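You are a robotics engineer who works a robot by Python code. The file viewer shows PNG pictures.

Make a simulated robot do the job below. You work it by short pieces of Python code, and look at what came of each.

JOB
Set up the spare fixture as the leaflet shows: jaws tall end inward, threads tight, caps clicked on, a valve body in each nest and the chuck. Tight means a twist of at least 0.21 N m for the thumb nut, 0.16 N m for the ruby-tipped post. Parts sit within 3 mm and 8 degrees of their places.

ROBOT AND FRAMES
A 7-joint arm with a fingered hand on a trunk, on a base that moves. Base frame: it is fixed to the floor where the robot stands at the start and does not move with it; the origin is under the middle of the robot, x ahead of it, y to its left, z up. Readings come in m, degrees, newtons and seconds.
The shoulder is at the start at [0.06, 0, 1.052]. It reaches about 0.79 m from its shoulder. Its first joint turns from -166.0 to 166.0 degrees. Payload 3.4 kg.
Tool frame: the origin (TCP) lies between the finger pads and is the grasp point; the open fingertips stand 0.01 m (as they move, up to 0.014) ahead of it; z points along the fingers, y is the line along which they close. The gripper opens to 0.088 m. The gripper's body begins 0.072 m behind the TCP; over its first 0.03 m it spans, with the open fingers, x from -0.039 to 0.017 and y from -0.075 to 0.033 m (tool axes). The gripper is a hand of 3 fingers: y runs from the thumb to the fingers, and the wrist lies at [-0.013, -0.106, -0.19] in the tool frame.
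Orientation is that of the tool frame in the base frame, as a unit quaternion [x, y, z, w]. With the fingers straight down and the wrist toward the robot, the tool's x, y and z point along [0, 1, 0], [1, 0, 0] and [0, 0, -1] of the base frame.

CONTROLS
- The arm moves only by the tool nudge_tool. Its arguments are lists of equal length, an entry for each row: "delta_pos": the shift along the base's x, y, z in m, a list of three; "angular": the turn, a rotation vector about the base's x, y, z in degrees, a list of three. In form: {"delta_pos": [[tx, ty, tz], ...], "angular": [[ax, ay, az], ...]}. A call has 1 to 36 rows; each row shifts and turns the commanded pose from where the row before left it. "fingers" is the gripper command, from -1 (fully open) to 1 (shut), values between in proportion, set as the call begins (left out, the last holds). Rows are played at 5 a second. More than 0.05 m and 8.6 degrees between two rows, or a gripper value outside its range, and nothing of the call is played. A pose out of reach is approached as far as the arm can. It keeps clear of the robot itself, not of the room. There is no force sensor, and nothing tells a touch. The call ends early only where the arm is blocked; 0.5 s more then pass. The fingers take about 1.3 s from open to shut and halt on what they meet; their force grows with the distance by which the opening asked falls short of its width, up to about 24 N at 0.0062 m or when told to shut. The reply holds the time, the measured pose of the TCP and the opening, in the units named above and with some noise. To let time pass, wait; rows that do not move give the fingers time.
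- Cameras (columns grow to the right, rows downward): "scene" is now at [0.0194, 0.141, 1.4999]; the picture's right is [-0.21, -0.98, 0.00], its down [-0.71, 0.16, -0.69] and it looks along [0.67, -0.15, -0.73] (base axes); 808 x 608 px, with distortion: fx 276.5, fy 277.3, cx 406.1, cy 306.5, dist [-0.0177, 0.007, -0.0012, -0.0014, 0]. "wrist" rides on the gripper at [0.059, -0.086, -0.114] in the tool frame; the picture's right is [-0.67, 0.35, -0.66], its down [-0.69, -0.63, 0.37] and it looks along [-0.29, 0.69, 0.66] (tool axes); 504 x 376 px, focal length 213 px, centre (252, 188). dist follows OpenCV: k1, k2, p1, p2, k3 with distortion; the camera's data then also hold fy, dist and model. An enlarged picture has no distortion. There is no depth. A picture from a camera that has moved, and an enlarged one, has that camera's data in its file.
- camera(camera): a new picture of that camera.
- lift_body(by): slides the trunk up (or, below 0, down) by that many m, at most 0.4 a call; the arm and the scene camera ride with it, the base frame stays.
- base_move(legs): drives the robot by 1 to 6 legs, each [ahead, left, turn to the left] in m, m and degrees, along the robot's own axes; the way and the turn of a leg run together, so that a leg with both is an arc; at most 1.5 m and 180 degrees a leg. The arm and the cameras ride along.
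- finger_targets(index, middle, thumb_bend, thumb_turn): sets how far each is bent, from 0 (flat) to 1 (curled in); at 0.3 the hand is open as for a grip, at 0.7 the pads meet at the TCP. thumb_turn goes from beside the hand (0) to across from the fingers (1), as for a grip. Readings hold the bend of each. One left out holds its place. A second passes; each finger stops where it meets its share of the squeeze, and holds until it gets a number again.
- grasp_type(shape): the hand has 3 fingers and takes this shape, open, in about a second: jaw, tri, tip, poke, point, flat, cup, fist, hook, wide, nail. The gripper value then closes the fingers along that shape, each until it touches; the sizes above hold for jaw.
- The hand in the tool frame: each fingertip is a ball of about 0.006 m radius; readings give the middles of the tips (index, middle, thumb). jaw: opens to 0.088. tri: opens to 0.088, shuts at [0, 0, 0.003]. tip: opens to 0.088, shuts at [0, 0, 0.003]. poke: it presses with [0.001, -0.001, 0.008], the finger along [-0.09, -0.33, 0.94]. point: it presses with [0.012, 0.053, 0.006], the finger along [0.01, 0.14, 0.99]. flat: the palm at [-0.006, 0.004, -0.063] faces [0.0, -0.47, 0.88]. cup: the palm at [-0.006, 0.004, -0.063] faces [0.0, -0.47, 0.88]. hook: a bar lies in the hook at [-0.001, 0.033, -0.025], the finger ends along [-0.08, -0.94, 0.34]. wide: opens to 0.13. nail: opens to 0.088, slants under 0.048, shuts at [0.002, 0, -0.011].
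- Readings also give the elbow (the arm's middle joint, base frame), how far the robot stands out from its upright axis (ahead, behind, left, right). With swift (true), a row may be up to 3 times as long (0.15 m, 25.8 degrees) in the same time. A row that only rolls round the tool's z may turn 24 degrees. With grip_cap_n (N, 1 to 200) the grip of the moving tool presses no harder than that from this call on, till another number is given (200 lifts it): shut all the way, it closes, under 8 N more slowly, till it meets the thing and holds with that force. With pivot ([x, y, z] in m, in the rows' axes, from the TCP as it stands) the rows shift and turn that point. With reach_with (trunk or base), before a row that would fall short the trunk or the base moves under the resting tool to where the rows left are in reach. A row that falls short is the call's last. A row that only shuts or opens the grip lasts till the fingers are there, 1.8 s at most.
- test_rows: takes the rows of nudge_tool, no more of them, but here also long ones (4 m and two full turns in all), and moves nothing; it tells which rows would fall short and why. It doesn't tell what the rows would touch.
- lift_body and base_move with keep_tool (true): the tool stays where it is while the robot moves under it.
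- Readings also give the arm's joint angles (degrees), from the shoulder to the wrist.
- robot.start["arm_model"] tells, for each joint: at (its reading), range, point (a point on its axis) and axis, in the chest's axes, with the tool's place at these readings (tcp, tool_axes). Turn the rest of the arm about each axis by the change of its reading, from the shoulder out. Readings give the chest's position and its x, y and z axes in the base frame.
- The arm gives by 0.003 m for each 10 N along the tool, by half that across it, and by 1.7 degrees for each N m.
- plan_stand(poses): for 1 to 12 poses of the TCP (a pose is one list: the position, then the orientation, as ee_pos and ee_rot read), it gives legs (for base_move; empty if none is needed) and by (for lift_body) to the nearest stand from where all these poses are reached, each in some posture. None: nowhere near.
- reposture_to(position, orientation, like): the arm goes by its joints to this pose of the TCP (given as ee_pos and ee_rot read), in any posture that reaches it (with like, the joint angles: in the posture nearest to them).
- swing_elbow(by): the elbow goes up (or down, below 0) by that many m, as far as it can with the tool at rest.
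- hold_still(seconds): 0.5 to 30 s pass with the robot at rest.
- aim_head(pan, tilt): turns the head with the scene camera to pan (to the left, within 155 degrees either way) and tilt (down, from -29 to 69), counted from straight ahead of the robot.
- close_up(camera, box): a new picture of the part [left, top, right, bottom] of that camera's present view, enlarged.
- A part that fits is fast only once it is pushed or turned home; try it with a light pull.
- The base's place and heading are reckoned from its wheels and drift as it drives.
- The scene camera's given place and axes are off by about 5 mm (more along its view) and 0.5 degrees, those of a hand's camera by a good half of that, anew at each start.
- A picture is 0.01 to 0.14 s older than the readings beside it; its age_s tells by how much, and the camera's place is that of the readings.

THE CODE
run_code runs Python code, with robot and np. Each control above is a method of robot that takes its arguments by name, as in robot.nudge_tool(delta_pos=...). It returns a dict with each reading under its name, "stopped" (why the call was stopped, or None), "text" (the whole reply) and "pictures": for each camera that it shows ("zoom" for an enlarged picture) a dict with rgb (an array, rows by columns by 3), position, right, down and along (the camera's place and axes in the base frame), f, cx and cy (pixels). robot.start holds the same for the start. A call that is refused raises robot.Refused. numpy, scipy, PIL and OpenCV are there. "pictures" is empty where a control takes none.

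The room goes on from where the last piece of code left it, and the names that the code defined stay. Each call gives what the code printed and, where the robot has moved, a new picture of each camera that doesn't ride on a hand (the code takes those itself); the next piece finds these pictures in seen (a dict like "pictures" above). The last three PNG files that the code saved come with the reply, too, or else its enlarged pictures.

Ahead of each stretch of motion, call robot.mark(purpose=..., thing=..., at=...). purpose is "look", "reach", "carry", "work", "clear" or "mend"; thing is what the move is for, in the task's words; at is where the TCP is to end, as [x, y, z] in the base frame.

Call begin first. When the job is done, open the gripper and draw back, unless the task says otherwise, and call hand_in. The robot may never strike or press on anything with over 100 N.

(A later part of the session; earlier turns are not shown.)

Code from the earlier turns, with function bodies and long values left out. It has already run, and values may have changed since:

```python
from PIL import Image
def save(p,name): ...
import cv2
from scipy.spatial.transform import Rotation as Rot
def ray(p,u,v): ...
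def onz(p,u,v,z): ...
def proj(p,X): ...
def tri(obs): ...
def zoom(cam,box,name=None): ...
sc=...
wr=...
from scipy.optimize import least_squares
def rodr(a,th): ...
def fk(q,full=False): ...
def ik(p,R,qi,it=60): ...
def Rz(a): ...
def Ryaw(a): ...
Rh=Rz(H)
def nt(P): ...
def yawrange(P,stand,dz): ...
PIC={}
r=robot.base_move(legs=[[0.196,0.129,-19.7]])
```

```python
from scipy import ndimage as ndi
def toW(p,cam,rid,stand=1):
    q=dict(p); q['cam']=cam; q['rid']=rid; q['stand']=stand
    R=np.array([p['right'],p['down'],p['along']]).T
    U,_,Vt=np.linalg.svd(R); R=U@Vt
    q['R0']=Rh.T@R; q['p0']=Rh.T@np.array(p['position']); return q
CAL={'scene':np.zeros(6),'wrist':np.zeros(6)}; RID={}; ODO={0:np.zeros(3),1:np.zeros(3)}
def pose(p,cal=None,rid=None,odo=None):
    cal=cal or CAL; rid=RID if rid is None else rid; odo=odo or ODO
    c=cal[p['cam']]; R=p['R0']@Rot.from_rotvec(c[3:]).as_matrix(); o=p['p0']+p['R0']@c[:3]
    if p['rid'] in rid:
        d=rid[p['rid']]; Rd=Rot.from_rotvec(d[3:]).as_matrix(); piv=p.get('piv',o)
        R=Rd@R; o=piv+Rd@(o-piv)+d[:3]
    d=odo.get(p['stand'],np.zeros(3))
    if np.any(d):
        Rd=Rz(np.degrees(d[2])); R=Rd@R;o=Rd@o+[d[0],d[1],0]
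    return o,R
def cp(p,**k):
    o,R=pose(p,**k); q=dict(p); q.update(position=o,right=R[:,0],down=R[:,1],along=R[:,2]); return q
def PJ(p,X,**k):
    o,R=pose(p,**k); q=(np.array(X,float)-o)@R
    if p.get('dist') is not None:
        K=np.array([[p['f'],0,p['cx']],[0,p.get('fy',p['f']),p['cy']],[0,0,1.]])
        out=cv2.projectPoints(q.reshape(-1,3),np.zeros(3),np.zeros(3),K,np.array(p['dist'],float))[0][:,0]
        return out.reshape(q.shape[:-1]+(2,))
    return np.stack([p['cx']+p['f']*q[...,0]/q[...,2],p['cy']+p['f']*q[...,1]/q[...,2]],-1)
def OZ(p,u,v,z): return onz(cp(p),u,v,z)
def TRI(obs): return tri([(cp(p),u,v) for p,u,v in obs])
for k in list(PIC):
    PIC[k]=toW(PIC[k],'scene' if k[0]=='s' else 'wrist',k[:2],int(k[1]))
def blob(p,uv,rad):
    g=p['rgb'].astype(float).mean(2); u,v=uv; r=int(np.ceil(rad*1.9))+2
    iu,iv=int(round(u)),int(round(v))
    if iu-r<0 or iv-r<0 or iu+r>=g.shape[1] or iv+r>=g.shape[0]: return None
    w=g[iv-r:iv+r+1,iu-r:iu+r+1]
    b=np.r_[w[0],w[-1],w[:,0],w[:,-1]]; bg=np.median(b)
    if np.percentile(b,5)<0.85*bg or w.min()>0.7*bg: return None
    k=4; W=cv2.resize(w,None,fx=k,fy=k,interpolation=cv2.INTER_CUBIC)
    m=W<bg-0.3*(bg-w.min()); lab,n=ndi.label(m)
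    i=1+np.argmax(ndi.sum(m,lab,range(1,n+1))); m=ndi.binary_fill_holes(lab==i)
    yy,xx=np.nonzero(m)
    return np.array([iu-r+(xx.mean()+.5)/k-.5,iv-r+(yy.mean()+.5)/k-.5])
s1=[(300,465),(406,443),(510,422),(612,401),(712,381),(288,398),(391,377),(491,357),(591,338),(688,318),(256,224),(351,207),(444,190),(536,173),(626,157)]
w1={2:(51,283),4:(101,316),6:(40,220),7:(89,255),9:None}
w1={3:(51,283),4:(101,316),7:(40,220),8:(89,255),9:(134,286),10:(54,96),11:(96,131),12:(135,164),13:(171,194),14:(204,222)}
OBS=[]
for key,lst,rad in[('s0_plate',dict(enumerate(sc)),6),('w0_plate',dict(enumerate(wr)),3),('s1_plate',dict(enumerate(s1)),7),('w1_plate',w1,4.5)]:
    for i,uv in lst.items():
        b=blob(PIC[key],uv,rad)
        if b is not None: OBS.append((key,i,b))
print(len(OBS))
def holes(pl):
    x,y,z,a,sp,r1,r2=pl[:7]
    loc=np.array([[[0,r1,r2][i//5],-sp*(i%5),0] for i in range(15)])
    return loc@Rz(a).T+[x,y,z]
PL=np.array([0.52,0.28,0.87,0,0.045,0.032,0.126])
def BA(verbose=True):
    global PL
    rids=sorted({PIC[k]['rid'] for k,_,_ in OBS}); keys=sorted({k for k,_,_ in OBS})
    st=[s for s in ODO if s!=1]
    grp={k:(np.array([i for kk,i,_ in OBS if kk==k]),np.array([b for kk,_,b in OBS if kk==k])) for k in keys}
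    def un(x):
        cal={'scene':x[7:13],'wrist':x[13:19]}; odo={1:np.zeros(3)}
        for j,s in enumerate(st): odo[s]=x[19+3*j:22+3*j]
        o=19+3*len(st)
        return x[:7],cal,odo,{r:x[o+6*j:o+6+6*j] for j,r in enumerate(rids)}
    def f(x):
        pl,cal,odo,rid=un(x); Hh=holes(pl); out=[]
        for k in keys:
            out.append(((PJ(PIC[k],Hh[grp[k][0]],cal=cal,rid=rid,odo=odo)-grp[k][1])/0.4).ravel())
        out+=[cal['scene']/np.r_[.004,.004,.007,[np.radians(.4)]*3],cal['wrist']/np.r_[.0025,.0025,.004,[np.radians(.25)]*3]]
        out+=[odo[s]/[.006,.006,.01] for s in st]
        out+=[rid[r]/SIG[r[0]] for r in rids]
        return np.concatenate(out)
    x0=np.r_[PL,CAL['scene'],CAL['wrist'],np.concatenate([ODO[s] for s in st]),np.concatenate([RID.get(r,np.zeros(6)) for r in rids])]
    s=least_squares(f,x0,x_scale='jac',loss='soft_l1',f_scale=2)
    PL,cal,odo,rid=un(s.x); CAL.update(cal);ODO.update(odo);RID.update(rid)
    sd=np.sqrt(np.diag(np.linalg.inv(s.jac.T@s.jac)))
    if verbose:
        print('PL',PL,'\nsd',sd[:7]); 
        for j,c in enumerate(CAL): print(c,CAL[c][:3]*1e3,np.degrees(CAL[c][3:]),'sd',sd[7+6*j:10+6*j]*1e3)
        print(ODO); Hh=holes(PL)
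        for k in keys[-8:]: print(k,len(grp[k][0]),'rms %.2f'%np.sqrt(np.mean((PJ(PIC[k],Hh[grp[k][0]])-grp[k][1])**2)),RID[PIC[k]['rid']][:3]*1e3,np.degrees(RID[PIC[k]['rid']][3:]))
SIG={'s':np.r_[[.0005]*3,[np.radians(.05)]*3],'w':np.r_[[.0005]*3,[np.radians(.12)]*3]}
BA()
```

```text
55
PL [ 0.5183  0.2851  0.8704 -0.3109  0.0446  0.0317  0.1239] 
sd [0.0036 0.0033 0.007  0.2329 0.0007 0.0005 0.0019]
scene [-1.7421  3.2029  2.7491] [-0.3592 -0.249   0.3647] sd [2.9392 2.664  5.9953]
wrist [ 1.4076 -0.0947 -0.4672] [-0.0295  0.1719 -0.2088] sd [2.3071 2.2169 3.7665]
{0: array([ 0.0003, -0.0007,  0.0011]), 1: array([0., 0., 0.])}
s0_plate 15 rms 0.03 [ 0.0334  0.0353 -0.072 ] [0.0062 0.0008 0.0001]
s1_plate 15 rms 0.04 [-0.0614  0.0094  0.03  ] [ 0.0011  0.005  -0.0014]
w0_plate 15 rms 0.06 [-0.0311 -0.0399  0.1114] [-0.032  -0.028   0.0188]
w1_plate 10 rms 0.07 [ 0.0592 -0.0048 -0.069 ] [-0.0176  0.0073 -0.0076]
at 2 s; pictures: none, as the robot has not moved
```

```python
import inspect
PXS=0.1
def BA(verbose=True):
    global PL
    rids=sorted({PIC[k]['rid'] for k,_,_ in OBS}); keys=list(dict.fromkeys(k for k,_,_ in OBS))
    st=[s for s in ODO if s!=1]
    grp={k:(np.array([i for kk,i,_ in OBS if kk==k]),np.array([b for kk,_,b in OBS if kk==k])) for k in keys}
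    def un(x):
        cal={'scene':x[7:13],'wrist':x[13:19]}; odo={1:np.zeros(3)}
        for j,s in enumerate(st): odo[s]=x[19+3*j:22+3*j]
        o=19+3*len(st)
        return x[:7],cal,odo,{r:x[o+6*j:o+6+6*j] for j,r in enumerate(rids)}
    def f(x):
        pl,cal,odo,rid=un(x); Hh=holes(pl); out=[]
        for k in keys:
            out.append(((PJ(PIC[k],Hh[grp[k][0]],cal=cal,rid=rid,odo=odo)-grp[k][1])/PXS).ravel())
        out+=[cal['scene']/np.r_[.004,.004,.007,[np.radians(.4)]*3],cal['wrist']/np.r_[.0025,.0025,.004,[np.radians(.25)]*3]]
        out+=[odo[s]/[.006,.006,.01] for s in st]
        out+=[rid[r]/SIG[r[0]] for r in rids]
        out+=[EXTRA(pl,cal)]
        return np.concatenate(out)
    x0=np.r_[PL,CAL['scene'],CAL['wrist'],np.concatenate([ODO[s] for s in st]),np.concatenate([RID.get(r,np.zeros(6)) for r in rids])]
    s=least_squares(f,x0,x_scale='jac',loss='soft_l1',f_scale=2,max_nfev=40)
    PL,cal,odo,rid=un(s.x); CAL.update(cal);ODO.update(odo);RID.update(rid)
    sd=np.sqrt(np.diag(np.linalg.inv(s.jac.T@s.jac)))
    if verbose:
        print('PL',PL,'\nsd',sd[:7]); 
        for j,c in enumerate(CAL): print(c,CAL[c][:3]*1e3,np.degrees(CAL[c][3:]),'sd',sd[7+6*j:10+6*j]*1e3)
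        Hh=holes(PL)
        for k in keys[-8:]: print(k,len(grp[k][0]),'rms %.2f'%np.sqrt(np.mean((PJ(PIC[k],Hh[grp[k][0]])-grp[k][1])**2)),RID[PIC[k]['rid']][:3]*1e3,np.degrees(RID[PIC[k]['rid']][3:]))
EXTRA=lambda pl,cal: np.zeros(0)
BA()
I3=np.eye(3)
def circ(c,r,o,arc='all',R=I3,n=40):
    c=np.array(c,float); d=R.T@(o-c); a0=np.arctan2(d[1],d[0])
    if arc=='all': a=np.linspace(0,2*np.pi,n,endpoint=False)
    elif arc=='front': a=a0+np.linspace(-1.4,1.4,n//2)
    elif arc=='back': a=a0+np.pi+np.linspace(-1.4,1.4,n//2)
    else: a=a0+np.radians(np.linspace(arc[0],arc[1],n//2))
    return c+np.stack([r*np.cos(a),r*np.sin(a),0*a],1)@R.T, np.stack([-np.sin(a),np.cos(a),0*a],1)@R.T
def line(a,b,n=10,m=0.12):
    a=np.array(a,float);b=np.array(b,float);s=np.linspace(m,1-m,n)[:,None]
    return a+s*(b-a),np.tile((b-a)/np.linalg.norm(b-a),(n,1))
def sil(c0,c1,r,o,n=10):
    c0=np.array(c0,float);c1=np.array(c1,float);ax=(c1-c0)/np.linalg.norm(c1-c0);d=o-c0;d=d-ax*(d@ax);D=np.linalg.norm(d);d/=D;e=np.cross(ax,d)
    k=r/D; out=[line(c0+r*(k*d+s*np.sqrt(1-k*k)*e),c1+r*(k*d+s*np.sqrt(1-k*k)*e),n) for s in(1,-1)]
    return cat(out)
def cat(l): return np.vstack([a for a,b in l]),np.vstack([b for a,b in l])
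def edgefit(pics,model,x0,sd,search=(2.0,1.0,0.6,0.4),thr=4,show=None,mask=None,quiet=False,pad=0.012):
    """x0,sd dicts; search in mm"""
    names=[k for k in x0 if sd.get(k,0)>0]; x=dict(x0); cps=[cp(p) for p in pics]
    sdv=np.array([sd[k] for k in names]); xv0=np.array([x0[k] for k in names])
    def pj(c,X):
        q=X-c['position']; z=q@c['along']; return np.stack([c['cx']+c['f']*(q@c['right'])/z,c['cy']+c['f']*(q@c['down'])/z],1),z
    ims=[cv2.GaussianBlur(np.sqrt(p['rgb'].astype(np.float32)*255),(0,0),0.7) for p in pics]
    for srch in search:
        data=[]
        for j,(c,im) in enumerate(zip(cps,ims)):
            X,T=model(x,c['position']); uv,z=pj(c,X); t=pj(c,X+1e-4*T)[0]-uv; t/=np.linalg.norm(t,axis=1)[:,None]+1e-12
            nn=np.stack([-t[:,1],t[:,0]],1); ppm=c['f']/z.mean()*1e-3; Lp=max(srch*ppm,1.5); s=np.arange(-Lp-1,Lp+1.01,0.25)
            prof=0
            for w in(-1,0,1):
                G=uv[:,None]+s[None,:,None]*nn[:,None]+w*t[:,None]
                prof=prof+cv2.remap(im,G[...,0].astype(np.float32),G[...,1].astype(np.float32),cv2.INTER_LINEAR,borderMode=cv2.BORDER_REPLICATE)/3
            g=np.linalg.norm(ndi.gaussian_filter1d(prof,2,axis=1,order=1)*4,axis=2)/np.sqrt(3)
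            gw=g*np.exp(-0.5*(s/(Lp*1.2))**2); pk=(g[:,1:-1]>=g[:,:-2])&(g[:,1:-1]>=g[:,2:]); gw=gw[:,1:-1]*pk
            i=gw.argmax(1)+1; ar=np.arange(len(i)); a,b,cc=g[ar,i-1],g[ar,i],g[ar,i+1]
            off=s[i]+0.25*np.clip(0.5*(a-cc)/(a-2*b+cc-1e-9),-1,1)
            ok=(gw.max(1)>thr*min(1,3/ppm))&(uv[:,0]>3)&(uv[:,1]>3)&(uv[:,0]<im.shape[1]-4)&(uv[:,1]<im.shape[0]-4)
            if mask is not None: ok&=mask(pics[j],X,uv)
            data.append((uv+off[:,None]*nn,nn,ok,max(0.3,0.08*ppm)))
        def f(v):
            xx=dict(x); xx.update(zip(names,v)); out=[]
            for c,(e,nn,ok,sg) in zip(cps,data):
                out.append((((pj(c,model(xx,c['position'])[0])[0]-e)*nn).sum(1)/sg)[ok])
            return np.concatenate(out+[(v-xv0)/sdv])
        so=least_squares(f,np.array([x[k] for k in names]),x_scale=sdv,loss='cauchy' if srch<1.5 else 'soft_l1',f_scale=1.5)
        x.update(zip(names,so.x))
    res=so.fun[:-len(names)]
    if not quiet: print({k:round(float(x[k]),5) for k in names},'n',[int(d[2].sum()) for d in data],'inl %.2f'%np.mean(np.abs(res)<2))
    if show: overlay(pics,lambda o:model(x,o)[0],show,pad=pad)
    return x
def overlay(pics,fn,name,size=440,pad=0.012):
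    tiles=[]
    for p in pics:
        c=cp(p); X=fn(c['position']); uv=PJ(p,X); m=pad*p['f']/np.linalg.norm(X.mean(0)-c['position'])
        lo=uv.min(0)-m;hi=uv.max(0)+m;ce=(lo+hi)/2;k=size/(hi-lo).max()
        M=np.array([[k,0,size/2-k*ce[0]],[0,k,size/2-k*ce[1]]])
        im=cv2.warpAffine((255*(p['rgb']/255.)**0.75).astype(np.uint8),M,(size,size),flags=cv2.INTER_CUBIC)
        for q in uv@M[:,:2].T+M[:,2]: cv2.circle(im,(int(q[0]*16),int(q[1]*16)),18,(255,0,0),-1,cv2.LINE_AA,4)
        tiles.append(im)
    nc=min(len(tiles),3)
    while len(tiles)%nc: tiles.append(tiles[0]*0)
    Image.fromarray(np.vstack([np.hstack(tiles[i:i+nc]) for i in range(0,len(tiles),nc)])).save(name)
def Rt(x): return Rot.from_rotvec([x.get('rx',0),x.get('ry',0),0]).as_matrix()@Rz(x.get('a',0))
def m_cyl(x,o):
    R=Rt(x); c=np.array([x['x'],x['y'],x['z']]); b=c-R[:,2]*x['h']
    l=[circ(c,x['r'],o,x.get('toparc','all'),R),sil(b,c,x['r'],o)]
    if x.get('bot',1): l.append(circ(b,x['r'],o,'front',R))
    if x.get('ri',0): l.append(circ(c,x['ri'],o,'all',R,30))
    return cat(l)
def pjbox(cam_pic,X,half):
    uv=PJ(cam_pic,X); return [uv[0]-half*1.335,uv[1]-half,uv[0]+half*1.335,uv[1]+half]
PIC['s1_sp']=toW(zoom('scene',[440,290,575,392]),'scene','s1')
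PIC['w1_sp']=toW(zoom('wrist',[85,240,169,303]),'wrist','w1')
print(TRI([(PIC['s0_right'],*PJ(PIC['s0_right'],[0.55,0.04,0.87])),(PIC['w1_sp'],252,188)]))
print(OZ(PIC['s1'],473,356,0.872))
c=OZ(PIC['w1'],126,271,0.872);print(c)
overlay([PIC['s0_right'],PIC['s1_sp'],PIC['w1_sp']],lambda o:m_cyl(dict(x=c[0],y=c[1],z=0.872,r=0.01,h=0.014,ri=0.004),o)[0],'a.png')
```

```text
PL [ 0.5182  0.285   0.87   -0.3064  0.0446  0.0318  0.124 ] 
sd [0.0035 0.0032 0.0069 0.2337 0.0007 0.0005 0.0019]
scene [-1.268   3.9571  2.803 ] [-0.3117 -0.2672  0.3604] sd [2.8243 2.4351 5.9714]
wrist [ 1.4762 -0.3891 -0.4651] [-0.087   0.1946 -0.2639] sd [2.3082 2.1982 3.7638]
s0_plate 15 rms 0.03 [ 0.1684  0.0645 -0.2833] [-0.0055 -0.0049  0.0038]
w0_plate 15 rms 0.04 [-0.1697 -0.0678  0.1402] [-0.0465 -0.0564  0.0199]
s1_plate 15 rms 0.04 [-0.2081  0.0215  0.2303] [ 0.0142  0.0058 -0.0048]
w1_plate 10 rms 0.05 [ 0.2094 -0.0183 -0.091 ] [-0.0089  0.0369 -0.0126]
(array([0.5368, 0.0436, 0.8841]), [0.0013, 0.0013])
[0.5415 0.0456 0.872 ]
[0.5391 0.0447 0.872 ]
at 2 s; pictures: a.png
```

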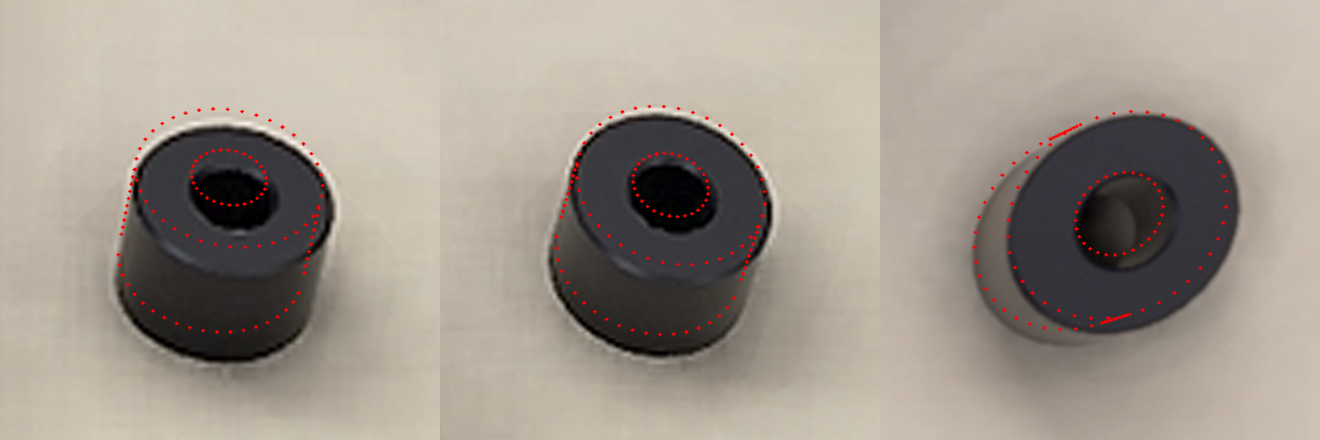

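```python
sp1=edgefit([PIC['s0_right'],PIC['s1_sp'],PIC['w1_sp']],m_cyl,dict(x=c[0],y=c[1]-0.0003,z=0.871,r=0.0105,h=0.014,ri=0.0045),dict(x=.003,y=.003,z=.003,r=.002,h=.003,ri=.001),show='a.png')
a=PIC['s0_plate'];b=PIC['s1_plate']
tops={}
for n,(u0,u1,r0) in dict(studN=((160,349),(170,455),.004),studF=((238,109),(128,113),.004),pinB=((424,264),(401,245),.005),pinS=((486.5,270),(469,232),.0035),pstud=((627,337),(632,261),.003),nipL=((425,177),(347,130),.0035),nipR=((529,186),(459,111),.0035)).items():
    X,e=TRI([(a,*u0),(b,*u1)]); print(n,X,e); tops[n]=(X,r0)
def m_pin(x,o):
    c=np.array([x['x'],x['y'],x['z']]); b=np.array([x['x'],x['y'],x['zb']]); ch=x.get('ch',0.0008)
    return cat([circ(c,x['r']-ch,o,'all',n=24),sil(b,c-[0,0,ch],x['r'],o,14),circ(b,x['r'],o,'front',n=24)])
PINS={}
ps=[PIC[k] for k in('s0_plate','s1_plate','w0_plate','w1_plate')]
for n in['studN','studF','pinB','pinS']:
    X,r0=tops[n]
    PINS[n]=edgefit(ps,m_pin,dict(x=X[0],y=X[1],z=X[2],r=r0,zb=PL[2]),dict(x=.002,y=.002,z=.003,r=.001),show='b.png' if n=='studF' else 'c.png' if n=='pinB' else None,pad=0.006)
```

```text
{'x': 0.53984, 'y': 0.04349, 'z': 0.86765, 'r': 0.01079, 'h': 0.01464, 'ri': 0.00442} n [110, 106, 106] inl 0.70
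studN [0.5101 0.3341 0.9144] [0.0002, 0.0002]
studF [0.6845 0.3329 0.9142] [0.0001, 0.0001]
pinB [0.5965 0.2247 0.8982] [0.0002, 0.0002]
pinS [0.5971 0.1941 0.8973] [0.0, 0.0]
pstud [0.5778 0.1237 0.8789] [0.0001, 0.0001]
nipL [0.6748 0.2342 0.886 ] [0.0002, 0.0002]
nipR [0.6744 0.1798 0.8856] [0.0002, 0.0002]
{'x': 0.51074, 'y': 0.33463, 'z': 0.91429, 'r': 0.00367} n [64, 64, 64, 0] inl 0.87
{'x': 0.68555, 'y': 0.33379, 'z': 0.91446, 'r': 0.00369} n [52, 38, 60, 54] inl 0.77
{'x': 0.59733, 'y': 0.22499, 'z': 0.89733, 'r': 0.00536} n [64, 64, 60, 64] inl 0.79
{'x': 0.59727, 'y': 0.19425, 'z': 0.89736, 'r': 0.00341} n [64, 64, 60, 64] inl 0.82
at 2 s; pictures: a.png, b.png, c.png
```

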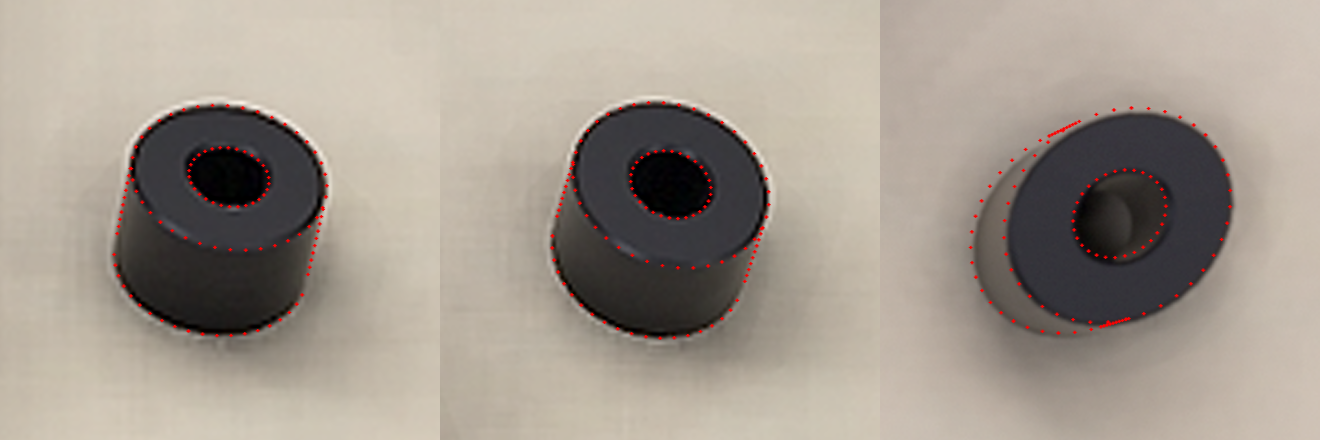

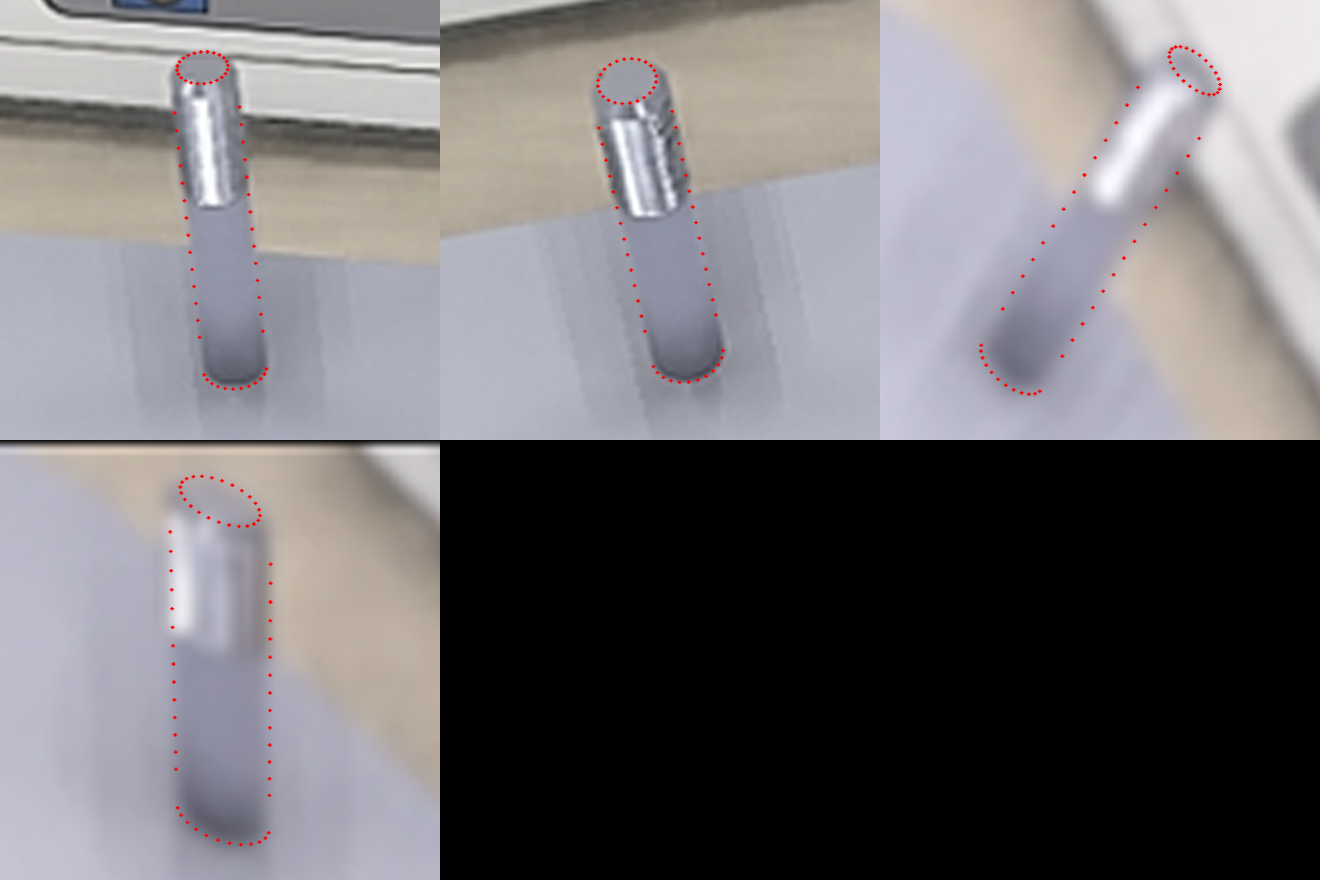

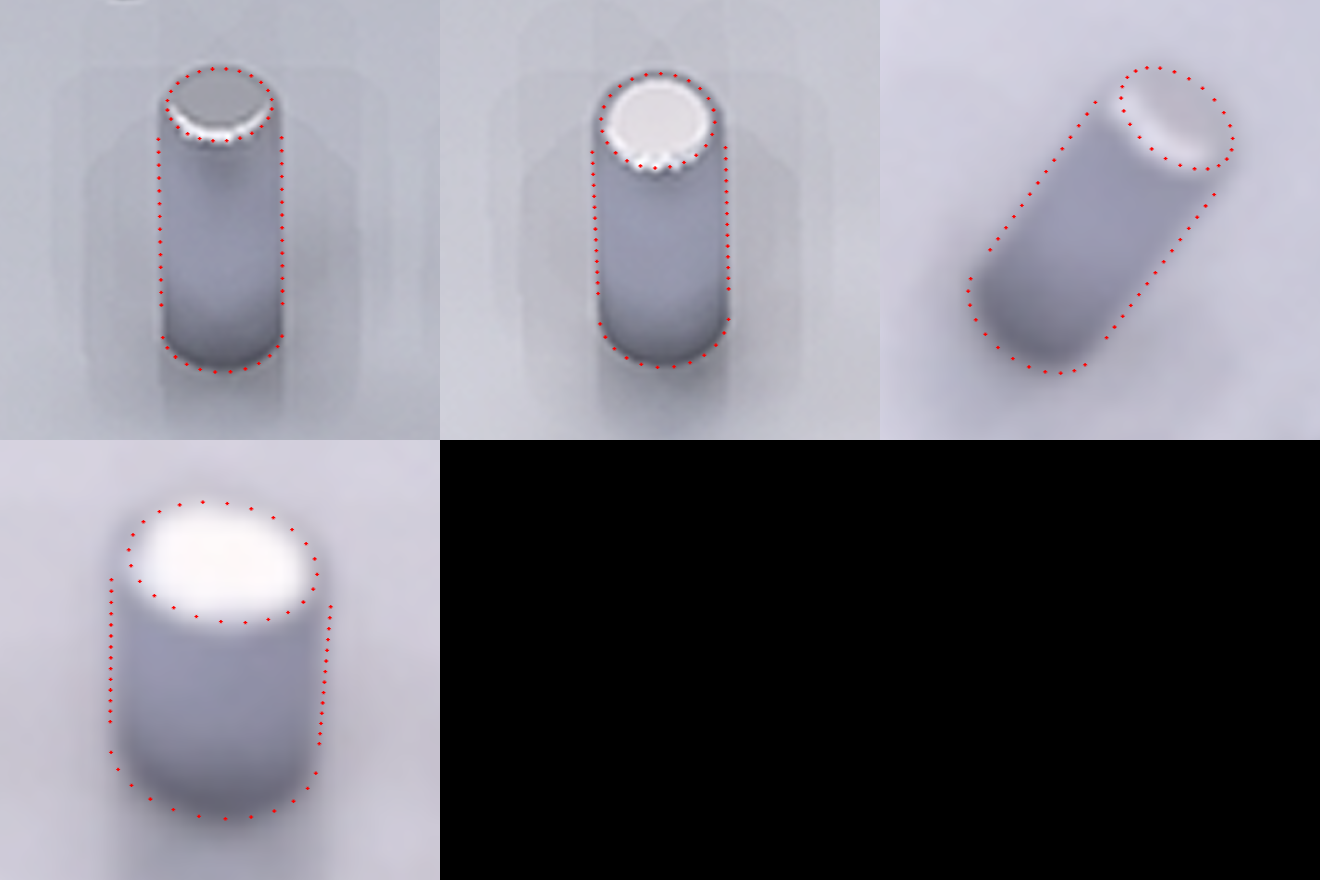

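```python
LAST=r
def rd(r=None):
    r=r or LAST
    return Rh.T@np.array(r['ee_pos']), Rh.T@Rot.from_quat(r['ee_rot']).as_matrix()
def yawof(R): return np.degrees(np.arctan2(R[1,1],R[0,1]))
P,R=rd(); print(P,yawof(R))
w=PIC['w1']; print('cam in tool',R.T@(w['p0']-P), R.T@w['R0'])
tips=np.array(LAST['fingertips'])@R.T+P
def sph(c,r,o,n=30):
    d=c-o; d/=np.linalg.norm(d); e=np.cross(d,[0.3,0.2,1]);e/=np.linalg.norm(e);g=np.cross(d,e);a=np.linspace(0,2*np.pi,n,endpoint=False)[:,None]
    return c+r*(np.cos(a)*e+np.sin(a)*g), -np.sin(a)*e+np.cos(a)*g
def clipbox(b,W,Hh):
    b=np.array(b,float); b[[0,2]]-=min(0,b[0])+max(0,b[2]-W); b[[1,3]]-=min(0,b[1])+max(0,b[3]-Hh); return b
z1=toW(zoom('wrist',pjbox(w,tips[0],32)),'wrist','w1'); z2=toW(zoom('wrist',pjbox(w,tips[2],32)),'wrist','w1')
overlay([z1,PIC['s1_right']],lambda o:cat([sph(tips[0],0.006,o),sph(tips[1],0.006,o)])[0],'a.png',size=600)
overlay([z2,PIC['s1_right']],lambda o:sph(tips[2],0.006,o)[0],'b.png',size=600)
```

```text
[0.5525 0.0355 1.1061] -0.29041052430679876
cam in tool [ 0.0578 -0.0862 -0.1152] [[-0.6711 -0.6849 -0.2839]
 [ 0.3493 -0.6298  0.6938]
 [-0.654   0.3664  0.6619]]
at 2 s; pictures: a.png, b.png
```

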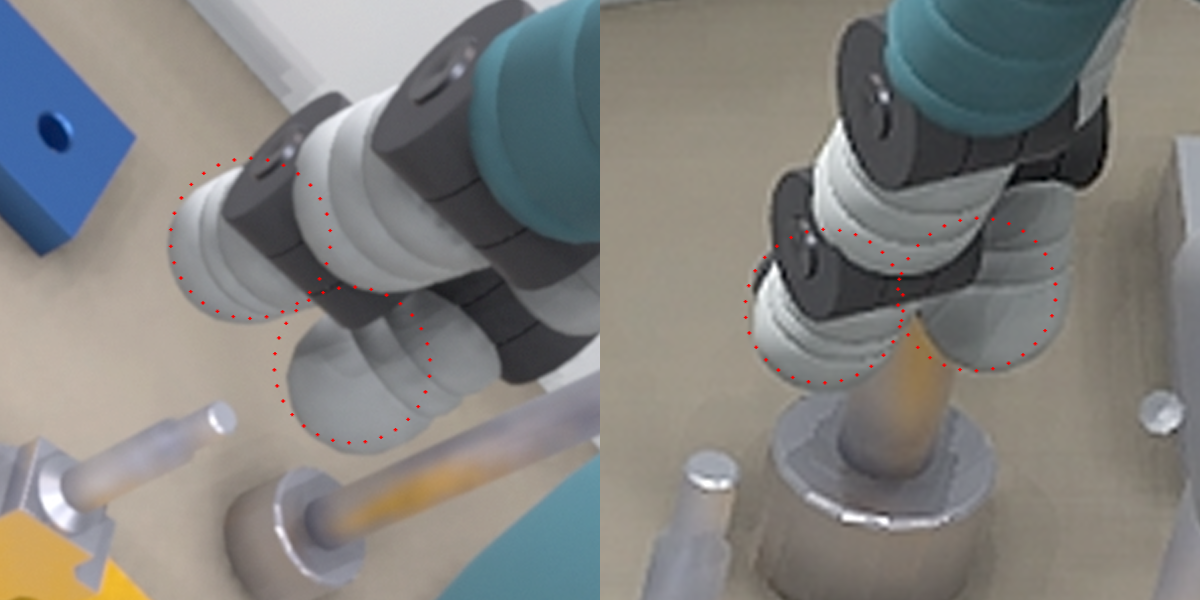

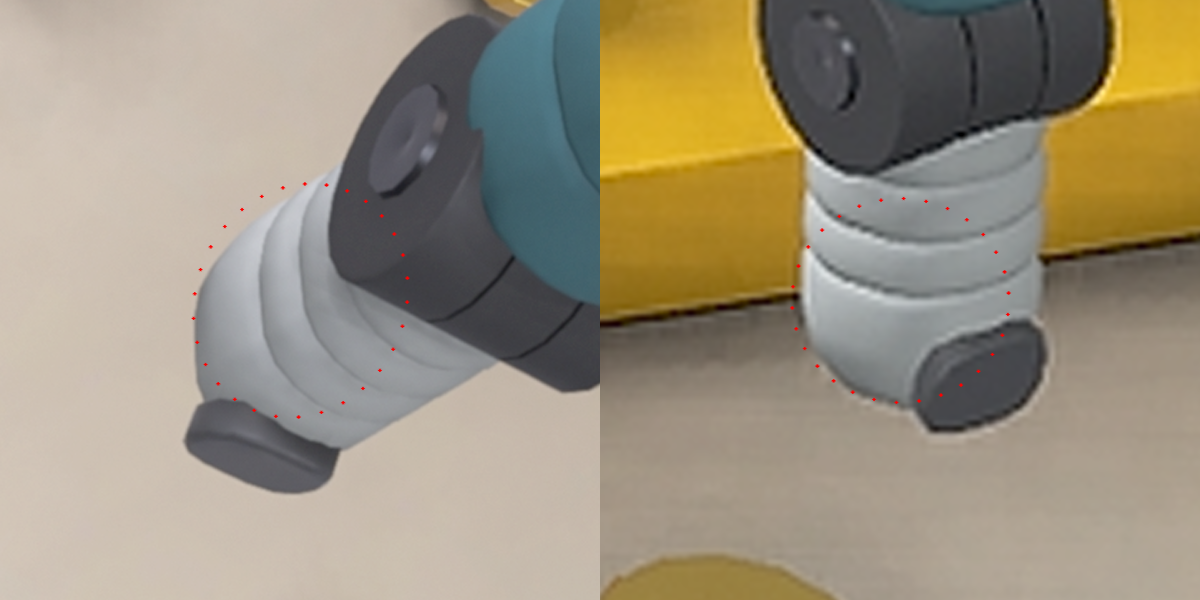

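```python
LOG=[]; NR=[1]
CMD={'p':np.array([0.5525,0.0355,1.1066]),'R':Ryaw(-0.3)}
def fv(op): return float(np.clip(1-2*op/0.088,-1,1))
def upd(r,quiet=False):
    global LAST
    LAST=r; NR[0]+=1; P,R=rd(r); e=P-CMD['p']; w=np.degrees(Rot.from_matrix(R@CMD['R'].T).as_rotvec())
    LOG.append(dict(n=NR[0],cmd=CMD['p'].copy(),cR=CMD['R'].copy(),P=P,R=R,r={k:v for k,v in r.items() if k!='pictures'}))
    if not quiet or r['stopped']:
        print('#%d t=%.1f P'%(NR[0],r['time_s']),P,'yaw %.1f'%yawof(R),'err mm',np.round(e*1e3,1),'deg',np.round(w,2),'op',r['opening'],'q',np.round(r['joint angles']).astype(int),'chest z',r['chest position'][2],'STOP '+str(r['stopped']) if r['stopped'] else '')
    return r
def mark(purpose,thing,at): robot.mark(purpose=purpose,thing=thing,at=[float(v) for v in Rh@np.array(at,float)])
def plan(wps,step=0.04,astep=8.0,ease=True,blend=0.03):
    """wps: list of (pos,yaw[,tilt rotvec deg]) in bench frame; returns poses per row"""
    y0=CMD.get('yaw',yawof(CMD['R'])); t0=CMD.get('tilt',np.zeros(2))
    K=[np.r_[CMD['p'],y0,t0]]
    for w in wps: K.append(np.r_[w[0],K[-1][3] if w[1] is None else w[1], w[2] if len(w)>2 else K[-1][4:]])
    K=np.array(K)
    if len(K)>2 and blend>0:
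        out=[K[0]]
        for i in range(1,len(K)-1):
            la=np.linalg.norm(K[i,:3]-K[i-1,:3]);lb=np.linalg.norm(K[i+1,:3]-K[i,:3])
            if min(la,lb)<1e-4: out.append(K[i]); continue
            a=K[i]+(K[i-1]-K[i])*min(0.45,blend/la); b=K[i]+(K[i+1]-K[i])*min(0.45,blend/lb)
            for s in np.linspace(0,1,7): out.append((1-s)**2*a+2*s*(1-s)*K[i]+s*s*b)
        K=np.array(out+[K[-1]])
    d=np.diff(K,axis=0); c=np.maximum(np.linalg.norm(d[:,:3],axis=1)/step,np.linalg.norm(d[:,3:],axis=1)/astep)+1e-9
    cs=np.r_[0,np.cumsum(c)]; T=cs[-1]
    if ease and T>1.5:
        n=int(np.ceil(T+1)); w=np.ones(n); w[0]=w[-1]=0.5
        if n<3: w[:]=1
    else: n=max(1,int(np.ceil(T-1e-6))); w=np.ones(n)
    s=np.cumsum(w)/w.sum()*T
    return np.array([np.interp(s,cs,K[:,j]) for j in range(6)]).T
def RK(k): return Rot.from_rotvec(np.radians([k[4],k[5],0])).as_matrix()@Ryaw(k[3])
def rows(Ks):
    p=CMD['p'];R=CMD['R'];dp=[];an=[]
    for k in Ks:
        Rn=RK(k); dp.append([float(v) for v in Rh@(k[:3]-p)]); an.append([float(v) for v in Rh@np.degrees(Rot.from_matrix(Rn@R.T).as_rotvec())]); p=k[:3];R=Rn
    return dp,an
def play(Ks,op=None,quiet=False,**kw):
    for i in range(0,len(Ks),36):
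        ks=Ks[i:i+36]; dp,an=rows(ks); a=dict(delta_pos=dp,angular=an,**kw)
        if op is not None and i==0: a['fingers']=fv(op)
        r=robot.nudge_tool(**a); k=ks[-1]; CMD.update(p=k[:3].copy(),R=RK(k),yaw=k[3],tilt=k[4:].copy())
        upd(r,quiet)
        if r['stopped']: print(r['text']); break
    return r
def go(wps,op=None,quiet=False,kw={},**k): return play(plan(wps,**k),op,quiet,**kw)
def test(wps,**k):
    dp,an=rows(plan(wps,**k)[:36]); print(robot.test_rows(delta_pos=dp,angular=an)['text'])
def grip(op,**kw):
    return upd(robot.nudge_tool(delta_pos=[[0,0,0]],angular=[[0,0,0]],fingers=fv(op),**kw))
def cap(cam,box=None,key=None):
    p=robot.camera(camera=cam)['pictures'][cam] if box is None else zoom(cam,box)
    p=toW(p,cam,cam[0]+str(NR[0])); p['n']=NR[0]
    if key: PIC[key]=p
    return p
def look(cam,X,half=None,key=None):
    full=cap(cam); W,Hh=(808,608) if cam=='scene' else (504,376)
    if half is None: half=Hh/12+0.2
    return cap(cam,clipbox(pjbox(full,X,half),W,Hh),key)
mark('reach','black spacer',[0.54,0.0435,0.865])
r=robot.lift_body(by=-0.08); CMD['p'][2]-=0.08; upd(r)
cap('wrist',key='w2'); look('scene',[0.59,0.2,0.87],key='s2_plate'); look('wrist',[0.6,0.14,0.87],half=120,key='w2_plate')
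go([([0.54,0.0435,0.915],25)],op=0.046)
print(LAST['fingertips'])
save(cap('wrist',key='w3'),'a.png')
```

```text
#2 t=3.4 P [0.552  0.0358 1.0268] yaw -0.3 err mm [-0.5  0.3  0.2] deg [ 0.03 -0.16  0.01] op 0.0875 q [ 20 -20  -9 118  19  50 -38] chest z 0.9714 
#3 t=5.0 P [0.5395 0.0418 0.9158] yaw 24.8 err mm [-0.5 -1.7  0.8] deg [-0.09 -0.21 -0.23] op 0.0459 q [ 10 -10 -26 130  39  47 -86] chest z 0.9717 
[[0.0055, 0.029, 0.0043], [-0.0087, 0.0297, 0.0032], [-0.0002, -0.029, 0.0033]]
at 5 s; pictures: scene, a.png
```

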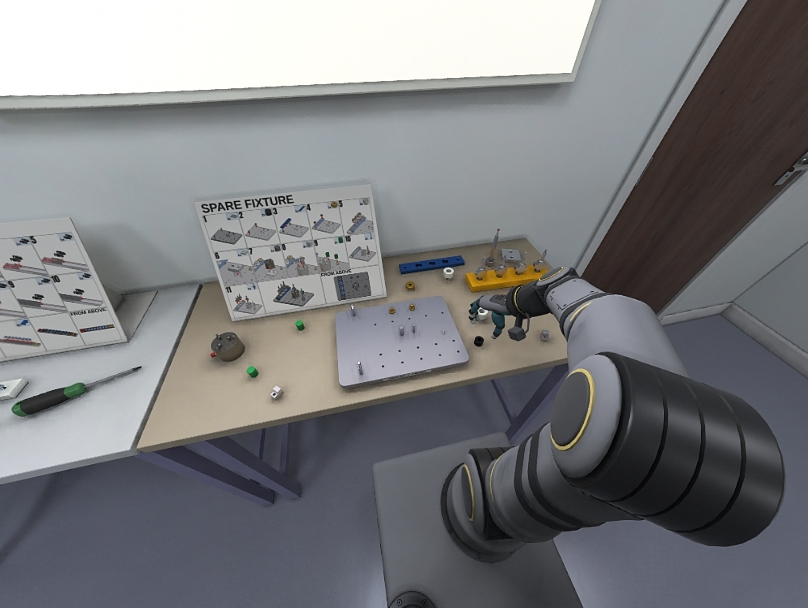

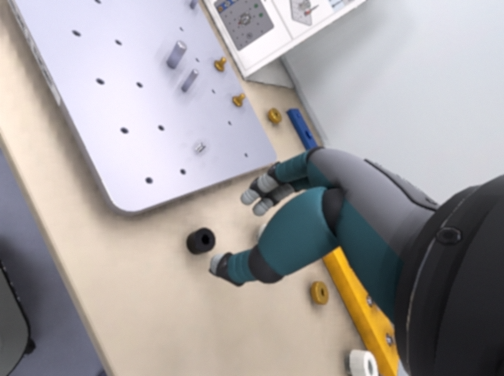

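```python
def findholes(p,skip=(),tol=1.0):
    Hh=holes(PL); uv=PJ(p,Hh); o,R=pose(p); out={}
    for it in range(2):
        sh=np.median([out[i]-uv[i] for i in out],0) if out else 0; out={}
        for i in range(15):
            if i in skip or (Hh[i]-o)@R[:,2]<0.03: continue
            a=np.linspace(0,2*np.pi,24,endpoint=False); ring=PJ(p,Hh[i]+0.003*np.stack([np.cos(a),np.sin(a),0*a],1))
            rad=np.abs(ring-uv[i]).max()
            if rad<1.5 or rad>60: continue
            b=blob(p,uv[i]+sh,rad*(1.25 if it==0 else 0.95))
            if b is not None and np.linalg.norm(b-uv[i]-sh)<max(2,rad*1.0):
                out[i]=b-(ring.mean(0)-uv[i])
    return out
def addobs(key,**k):
    global OBS
    h=findholes(PIC[key],**k); OBS=[o for o in OBS if o[0]!=key]+[(key,i,b) for i,b in h.items()]; print(key,sorted(h))
look('scene',[0.59,0.2,0.87],key='s3_plate'); cap('wrist',[50,0,290,200],key='w3_plate')
look('scene',[0.79,-0.08,0.87],key='s3_back'); save(PIC['s3_back'],'b.png')
for k in['w2','w2_plate','s2_plate','w3','w3_plate','s3_plate']: addobs(k)
BA()
look('wrist',[0.54,0.0435,0.862],key='w3_sp'); look('scene',[0.54,0.0435,0.862],key='s3_sp')
sp1=edgefit([PIC[k] for k in['s1_sp','w1_sp','s3_sp','w3_sp']],m_cyl,sp1,dict(x=.003,y=.003,z=.003,r=.002,h=.003,ri=.001),show='a.png',search=(4,2,1,.5,.4))
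```

```text
w2 [3, 4, 7, 8, 9, 10, 11, 12, 13, 14]
w2_plate [3, 4, 7, 8, 9, 10, 11, 12, 13, 14]
s2_plate [0, 1, 2, 3, 4, 5, 6, 7, 8, 9, 10, 11, 12, 13, 14]
w3 [1, 2, 3, 4, 6, 7, 8, 9, 10, 11, 12, 13, 14]
w3_plate [1, 2, 3, 4, 6, 7, 8, 9, 10, 11, 12, 13, 14]
s3_plate [0, 1, 2, 3, 4, 5, 6, 7, 8, 9, 10, 11, 12, 13, 14]
PL [ 0.5179  0.2864  0.866  -0.3344  0.0451  0.0321  0.1252] 
sd [0.0017 0.0015 0.0029 0.2212 0.0001 0.0001 0.0004]
scene [-2.3451  5.1248 -1.5393] [-0.3306 -0.2413  0.3826] sd [1.9458 2.0992 2.7881]
wrist [ 1.8243  0.5033 -0.0304] [-0.1327  0.0926 -0.2589] sd [1.9826 1.5177 2.2399]
s1_plate 15 rms 0.04 [-0.0463 -0.0205  0.1603] [ 0.0082  0.0087 -0.0025]
w1_plate 10 rms 0.05 [ 0.0532  0.1456 -0.0531] [-0.0022  0.0452 -0.0331]
w2 10 rms 0.14 [ 0.4177 -0.3165 -0.1304] [0.1209 0.0953 0.0876]
w2_plate 10 rms 0.11 [ 0.4177 -0.3165 -0.1304] [0.1209 0.0953 0.0876]
s2_plate 15 rms 0.03 [-0.1595  0.2156  0.0633] [-0.0053  0.0043 -0.0051]
w3 13 rms 0.18 [ 0.0614 -0.068   0.0882] [-0.073  -0.0578 -0.0438]
w3_plate 13 rms 0.13 [ 0.0614 -0.068   0.0882] [-0.073  -0.0578 -0.0438]
s3_plate 15 rms 0.04 [-0.2925  0.0396  0.044 ] [ 0.0092 -0.0019 -0.0014]
{'x': 0.54031, 'y': 0.04192, 'z': 0.86222, 'r': 0.01098, 'h': 0.01481, 'ri': 0.00445} n [106, 102, 107, 107] inl 0.71
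at 5 s; pictures: b.png, a.png
```

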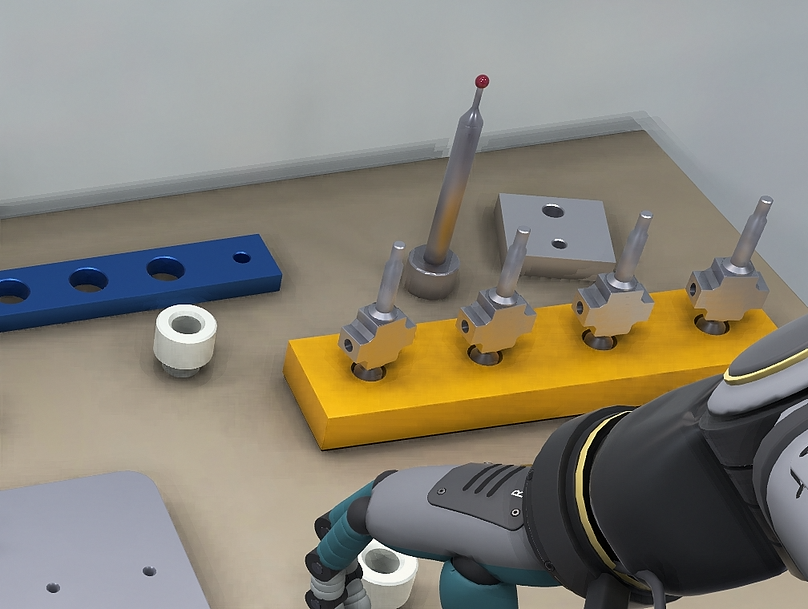

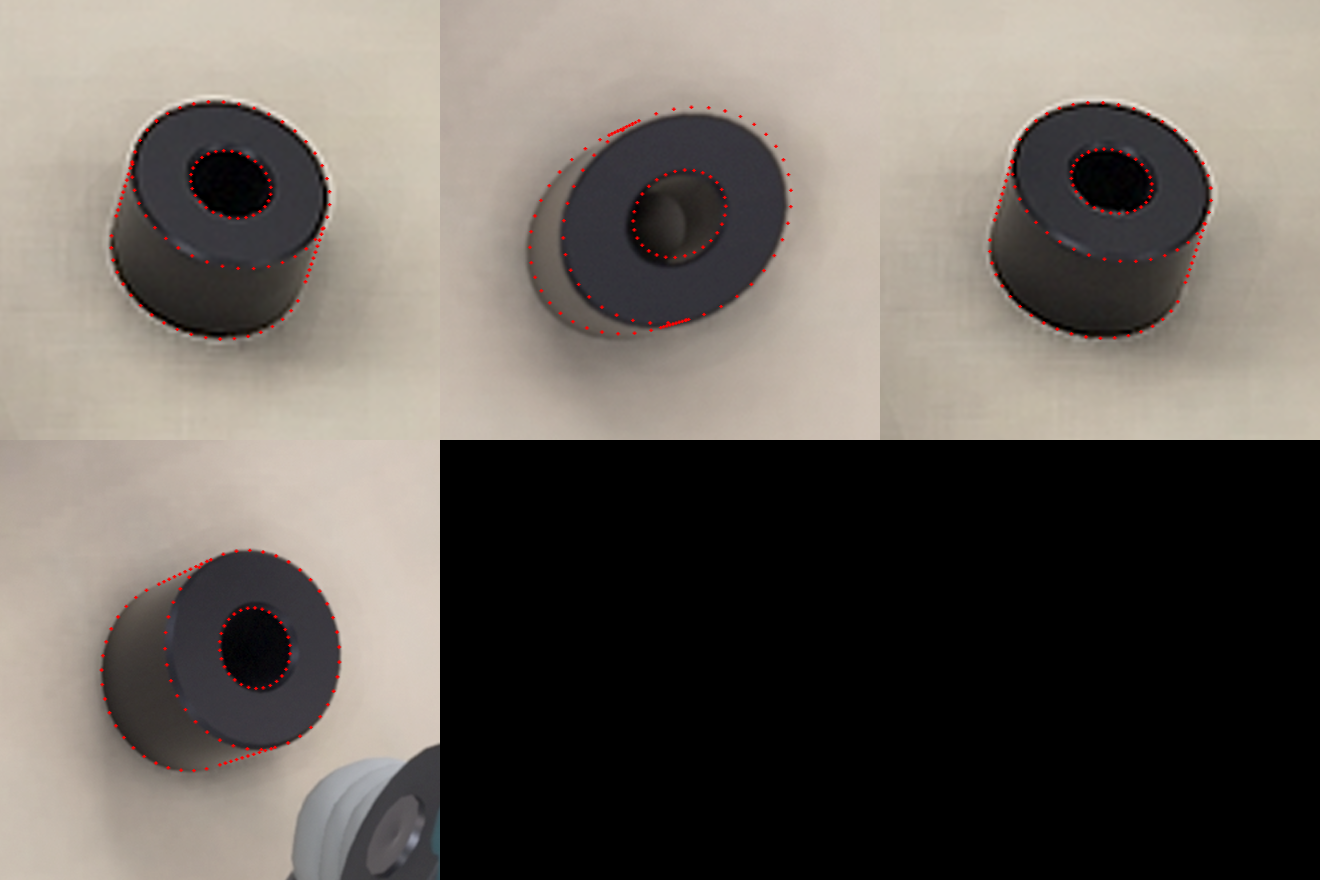

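```python
for k,p in PIC.items():
    if p.get('dist') is None and not p.get('hp'): p['cx']-=0.5;p['cy']-=0.5;p['hp']=1
_toW=toW
def toW(p,cam,rid,stand=1):
    q=_toW(p,cam,rid,stand)
    if q.get('dist') is None and not q.get('hp'): q['cx']-=0.5;q['cy']-=0.5;q['hp']=1
    return q
for k in['s0_plate','w0_plate','s1_plate','w1_plate']: addobs(k)
BA()
sp1=edgefit([PIC[k] for k in['s1_sp','w1_sp','s3_sp','w3_sp']],m_cyl,sp1,dict(x=.003,y=.003,z=.003,r=.002,h=.003,ri=.001),show='a.png',search=(2,1,.5,.4))
print([ (k,PIC[k]['f'],PIC[k]['cx'],PIC[k]['cy']) for k in PIC if k[0]=='w'])
```

```text
s0_plate [0, 1, 2, 3, 4, 5, 6, 7, 8, 9, 10, 11, 12, 13, 14]
w0_plate [0, 1, 2, 3, 4, 5, 6, 7, 8, 9, 10, 11, 12, 13, 14]
s1_plate [0, 1, 2, 3, 4, 5, 6, 7, 8, 9, 10, 11, 12, 13, 14]
w1_plate [3, 4, 7, 8, 9, 10, 11, 12, 13, 14]
PL [ 0.5181  0.2859  0.8662 -0.3818  0.0451  0.0321  0.1253] 
sd [0.0016 0.0015 0.0029 0.2162 0.0001 0.0001 0.0004]
scene [-2.2383  4.5211 -2.0021] [-0.3313 -0.2207  0.4178] sd [1.9199 2.0871 2.7865]
wrist [1.9017 0.9056 0.1031] [-0.0784  0.0932 -0.2026] sd [1.9778 1.5121 2.2347]
s2_plate 15 rms 0.03 [-0.1297  0.2024  0.0281] [-0.0076  0.0049 -0.0046]
w3 13 rms 0.04 [ 0.0991 -0.0719  0.1375] [-0.0809 -0.0415 -0.0281]
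w3_plate 13 rms 0.06 [ 0.0991 -0.0719  0.1375] [-0.0809 -0.0415 -0.0281]
s3_plate 15 rms 0.03 [-0.2631  0.026   0.0092] [ 0.0069 -0.0014 -0.0009]
s0_plate 15 rms 0.02 [ 0.4102 -0.0166 -0.2593] [ 0.0041 -0.0074  0.0059]
w0_plate 15 rms 0.04 [-0.431   0.0117  0.1251] [-0.0426 -0.1046  0.0031]
s1_plate 15 rms 0.04 [-0.0115 -0.0362  0.1819] [ 0.0066  0.0082 -0.0023]
w1_plate 10 rms 0.03 [-0.0505  0.1615 -0.0423] [ 0.0009  0.0264 -0.0439]
{'x': 0.53953, 'y': 0.04187, 'z': 0.86362, 'r': 0.01087, 'h': 0.01486, 'ri': 0.00442} n [106, 105, 107, 107] inl 0.82
[('w0_plate', 445.7, 443.7, 308.7), ('w1', 213.4, 251.5, 187.5), ('w1_plate', 308.6, 363.9, 213.5), ('w1_sp', 1273.5, 997.5, -310.8), ('w2', 213.4, 251.5, 187.5), ('w2_plate', 334.3, 394.3, 211.0), ('w3', 213.4, 251.5, 187.5), ('w3_plate', 401.2, 405.7, 352.9), ('w3_sp', 1273.5, 538.0, -113.9)]
at 5 s; pictures: a.png
```

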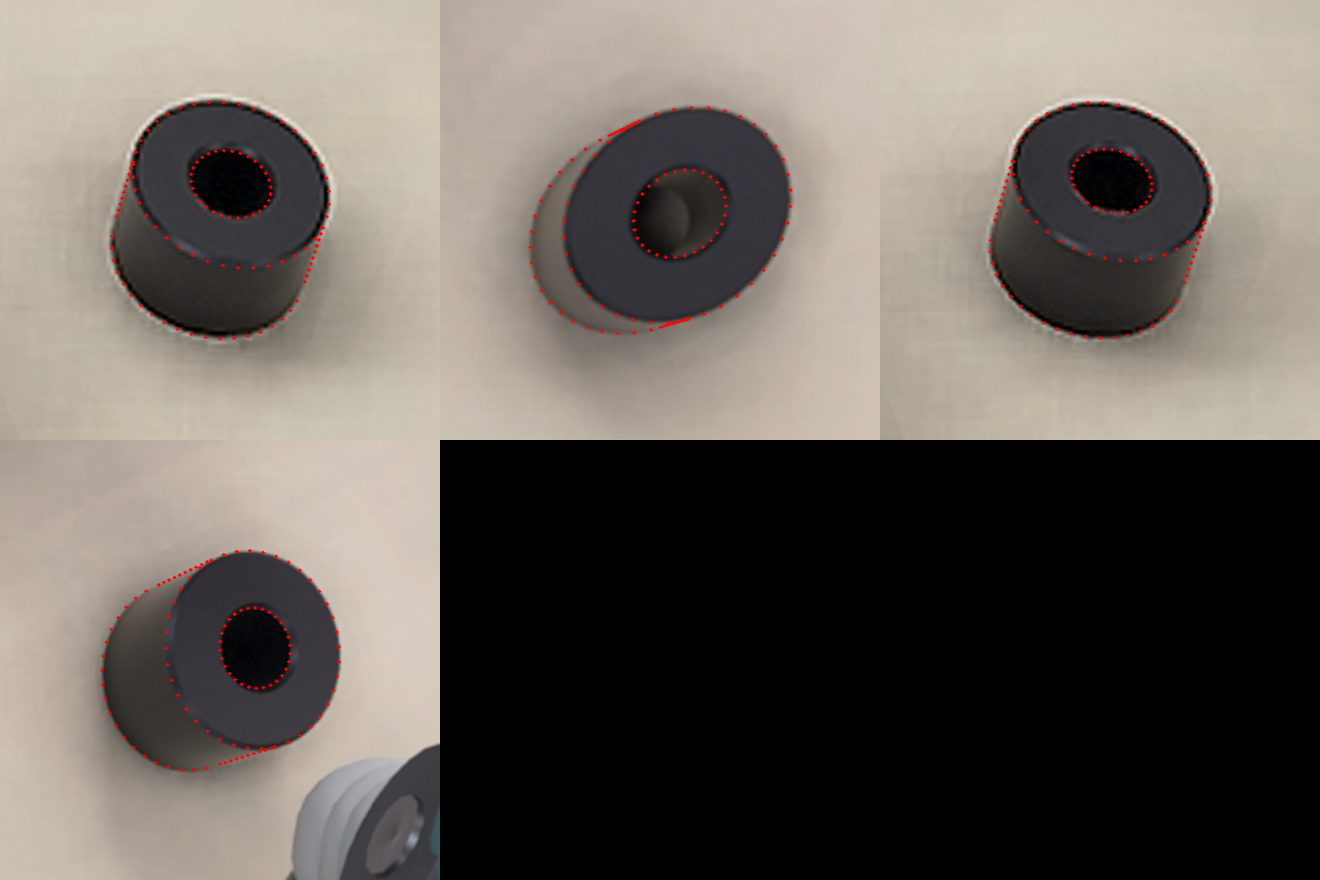

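```python
EXTRA=lambda pl,cal: np.array([(pl[4]-0.045)/0.00003])
BA()
P,R=rd(); w=PIC['w3']; print('cam in tool',R.T@(w['p0']-P))
tips=np.array(LAST['fingertips'])@R.T+P
z1=look('wrist',tips[:2].mean(0),key='w3_f'); z2=look('wrist',tips[2],key='w3_t')
overlay([z1,PIC['s3_sp']],lambda o:cat([sph(tips[0],0.006,o),sph(tips[1],0.006,o)])[0],'a.png',size=600,pad=0.005)
overlay([z2,PIC['s3_sp']],lambda o:sph(tips[2],0.006,o)[0],'b.png',size=600,pad=0.005)
```

```text
PL [ 0.518   0.2854  0.8669 -0.3847  0.045   0.032   0.125 ] 
sd [0.0016 0.0013 0.0028 0.216  0.     0.     0.0001]
scene [-1.8945  4.3635 -0.9853] [-0.3331 -0.2181  0.4197] sd [1.86   2.0799 2.446 ]
wrist [2.0053 0.8502 0.1461] [-0.084   0.0907 -0.2031] sd [1.9784 1.5064 2.2341]
s2_plate 15 rms 0.03 [-0.1385  0.2035  0.0993] [-0.0082  0.0038 -0.0048]
w3 13 rms 0.04 [ 0.1085 -0.0563  0.3871] [-0.0759 -0.0465 -0.0278]
w3_plate 13 rms 0.06 [ 0.1085 -0.0563  0.3871] [-0.0759 -0.0465 -0.0278]
s3_plate 15 rms 0.03 [-0.2722  0.0273  0.0798] [ 0.0064 -0.0025 -0.0011]
s0_plate 15 rms 0.03 [ 0.4209 -0.0161 -0.332 ] [ 0.0048 -0.0063  0.0062]
w0_plate 15 rms 0.04 [-0.439   0.0119  0.0057] [-0.0434 -0.1026  0.0023]
s1_plate 15 rms 0.04 [ 0.0007 -0.0419  0.0999] [ 0.0068  0.0097 -0.0023]
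w1_plate 10 rms 0.03 [-0.0311  0.1655 -0.1593] [-0.002   0.0336 -0.0441]
cam in tool [ 0.0599 -0.0874 -0.1134]
at 5 s; pictures: a.png, b.png
```

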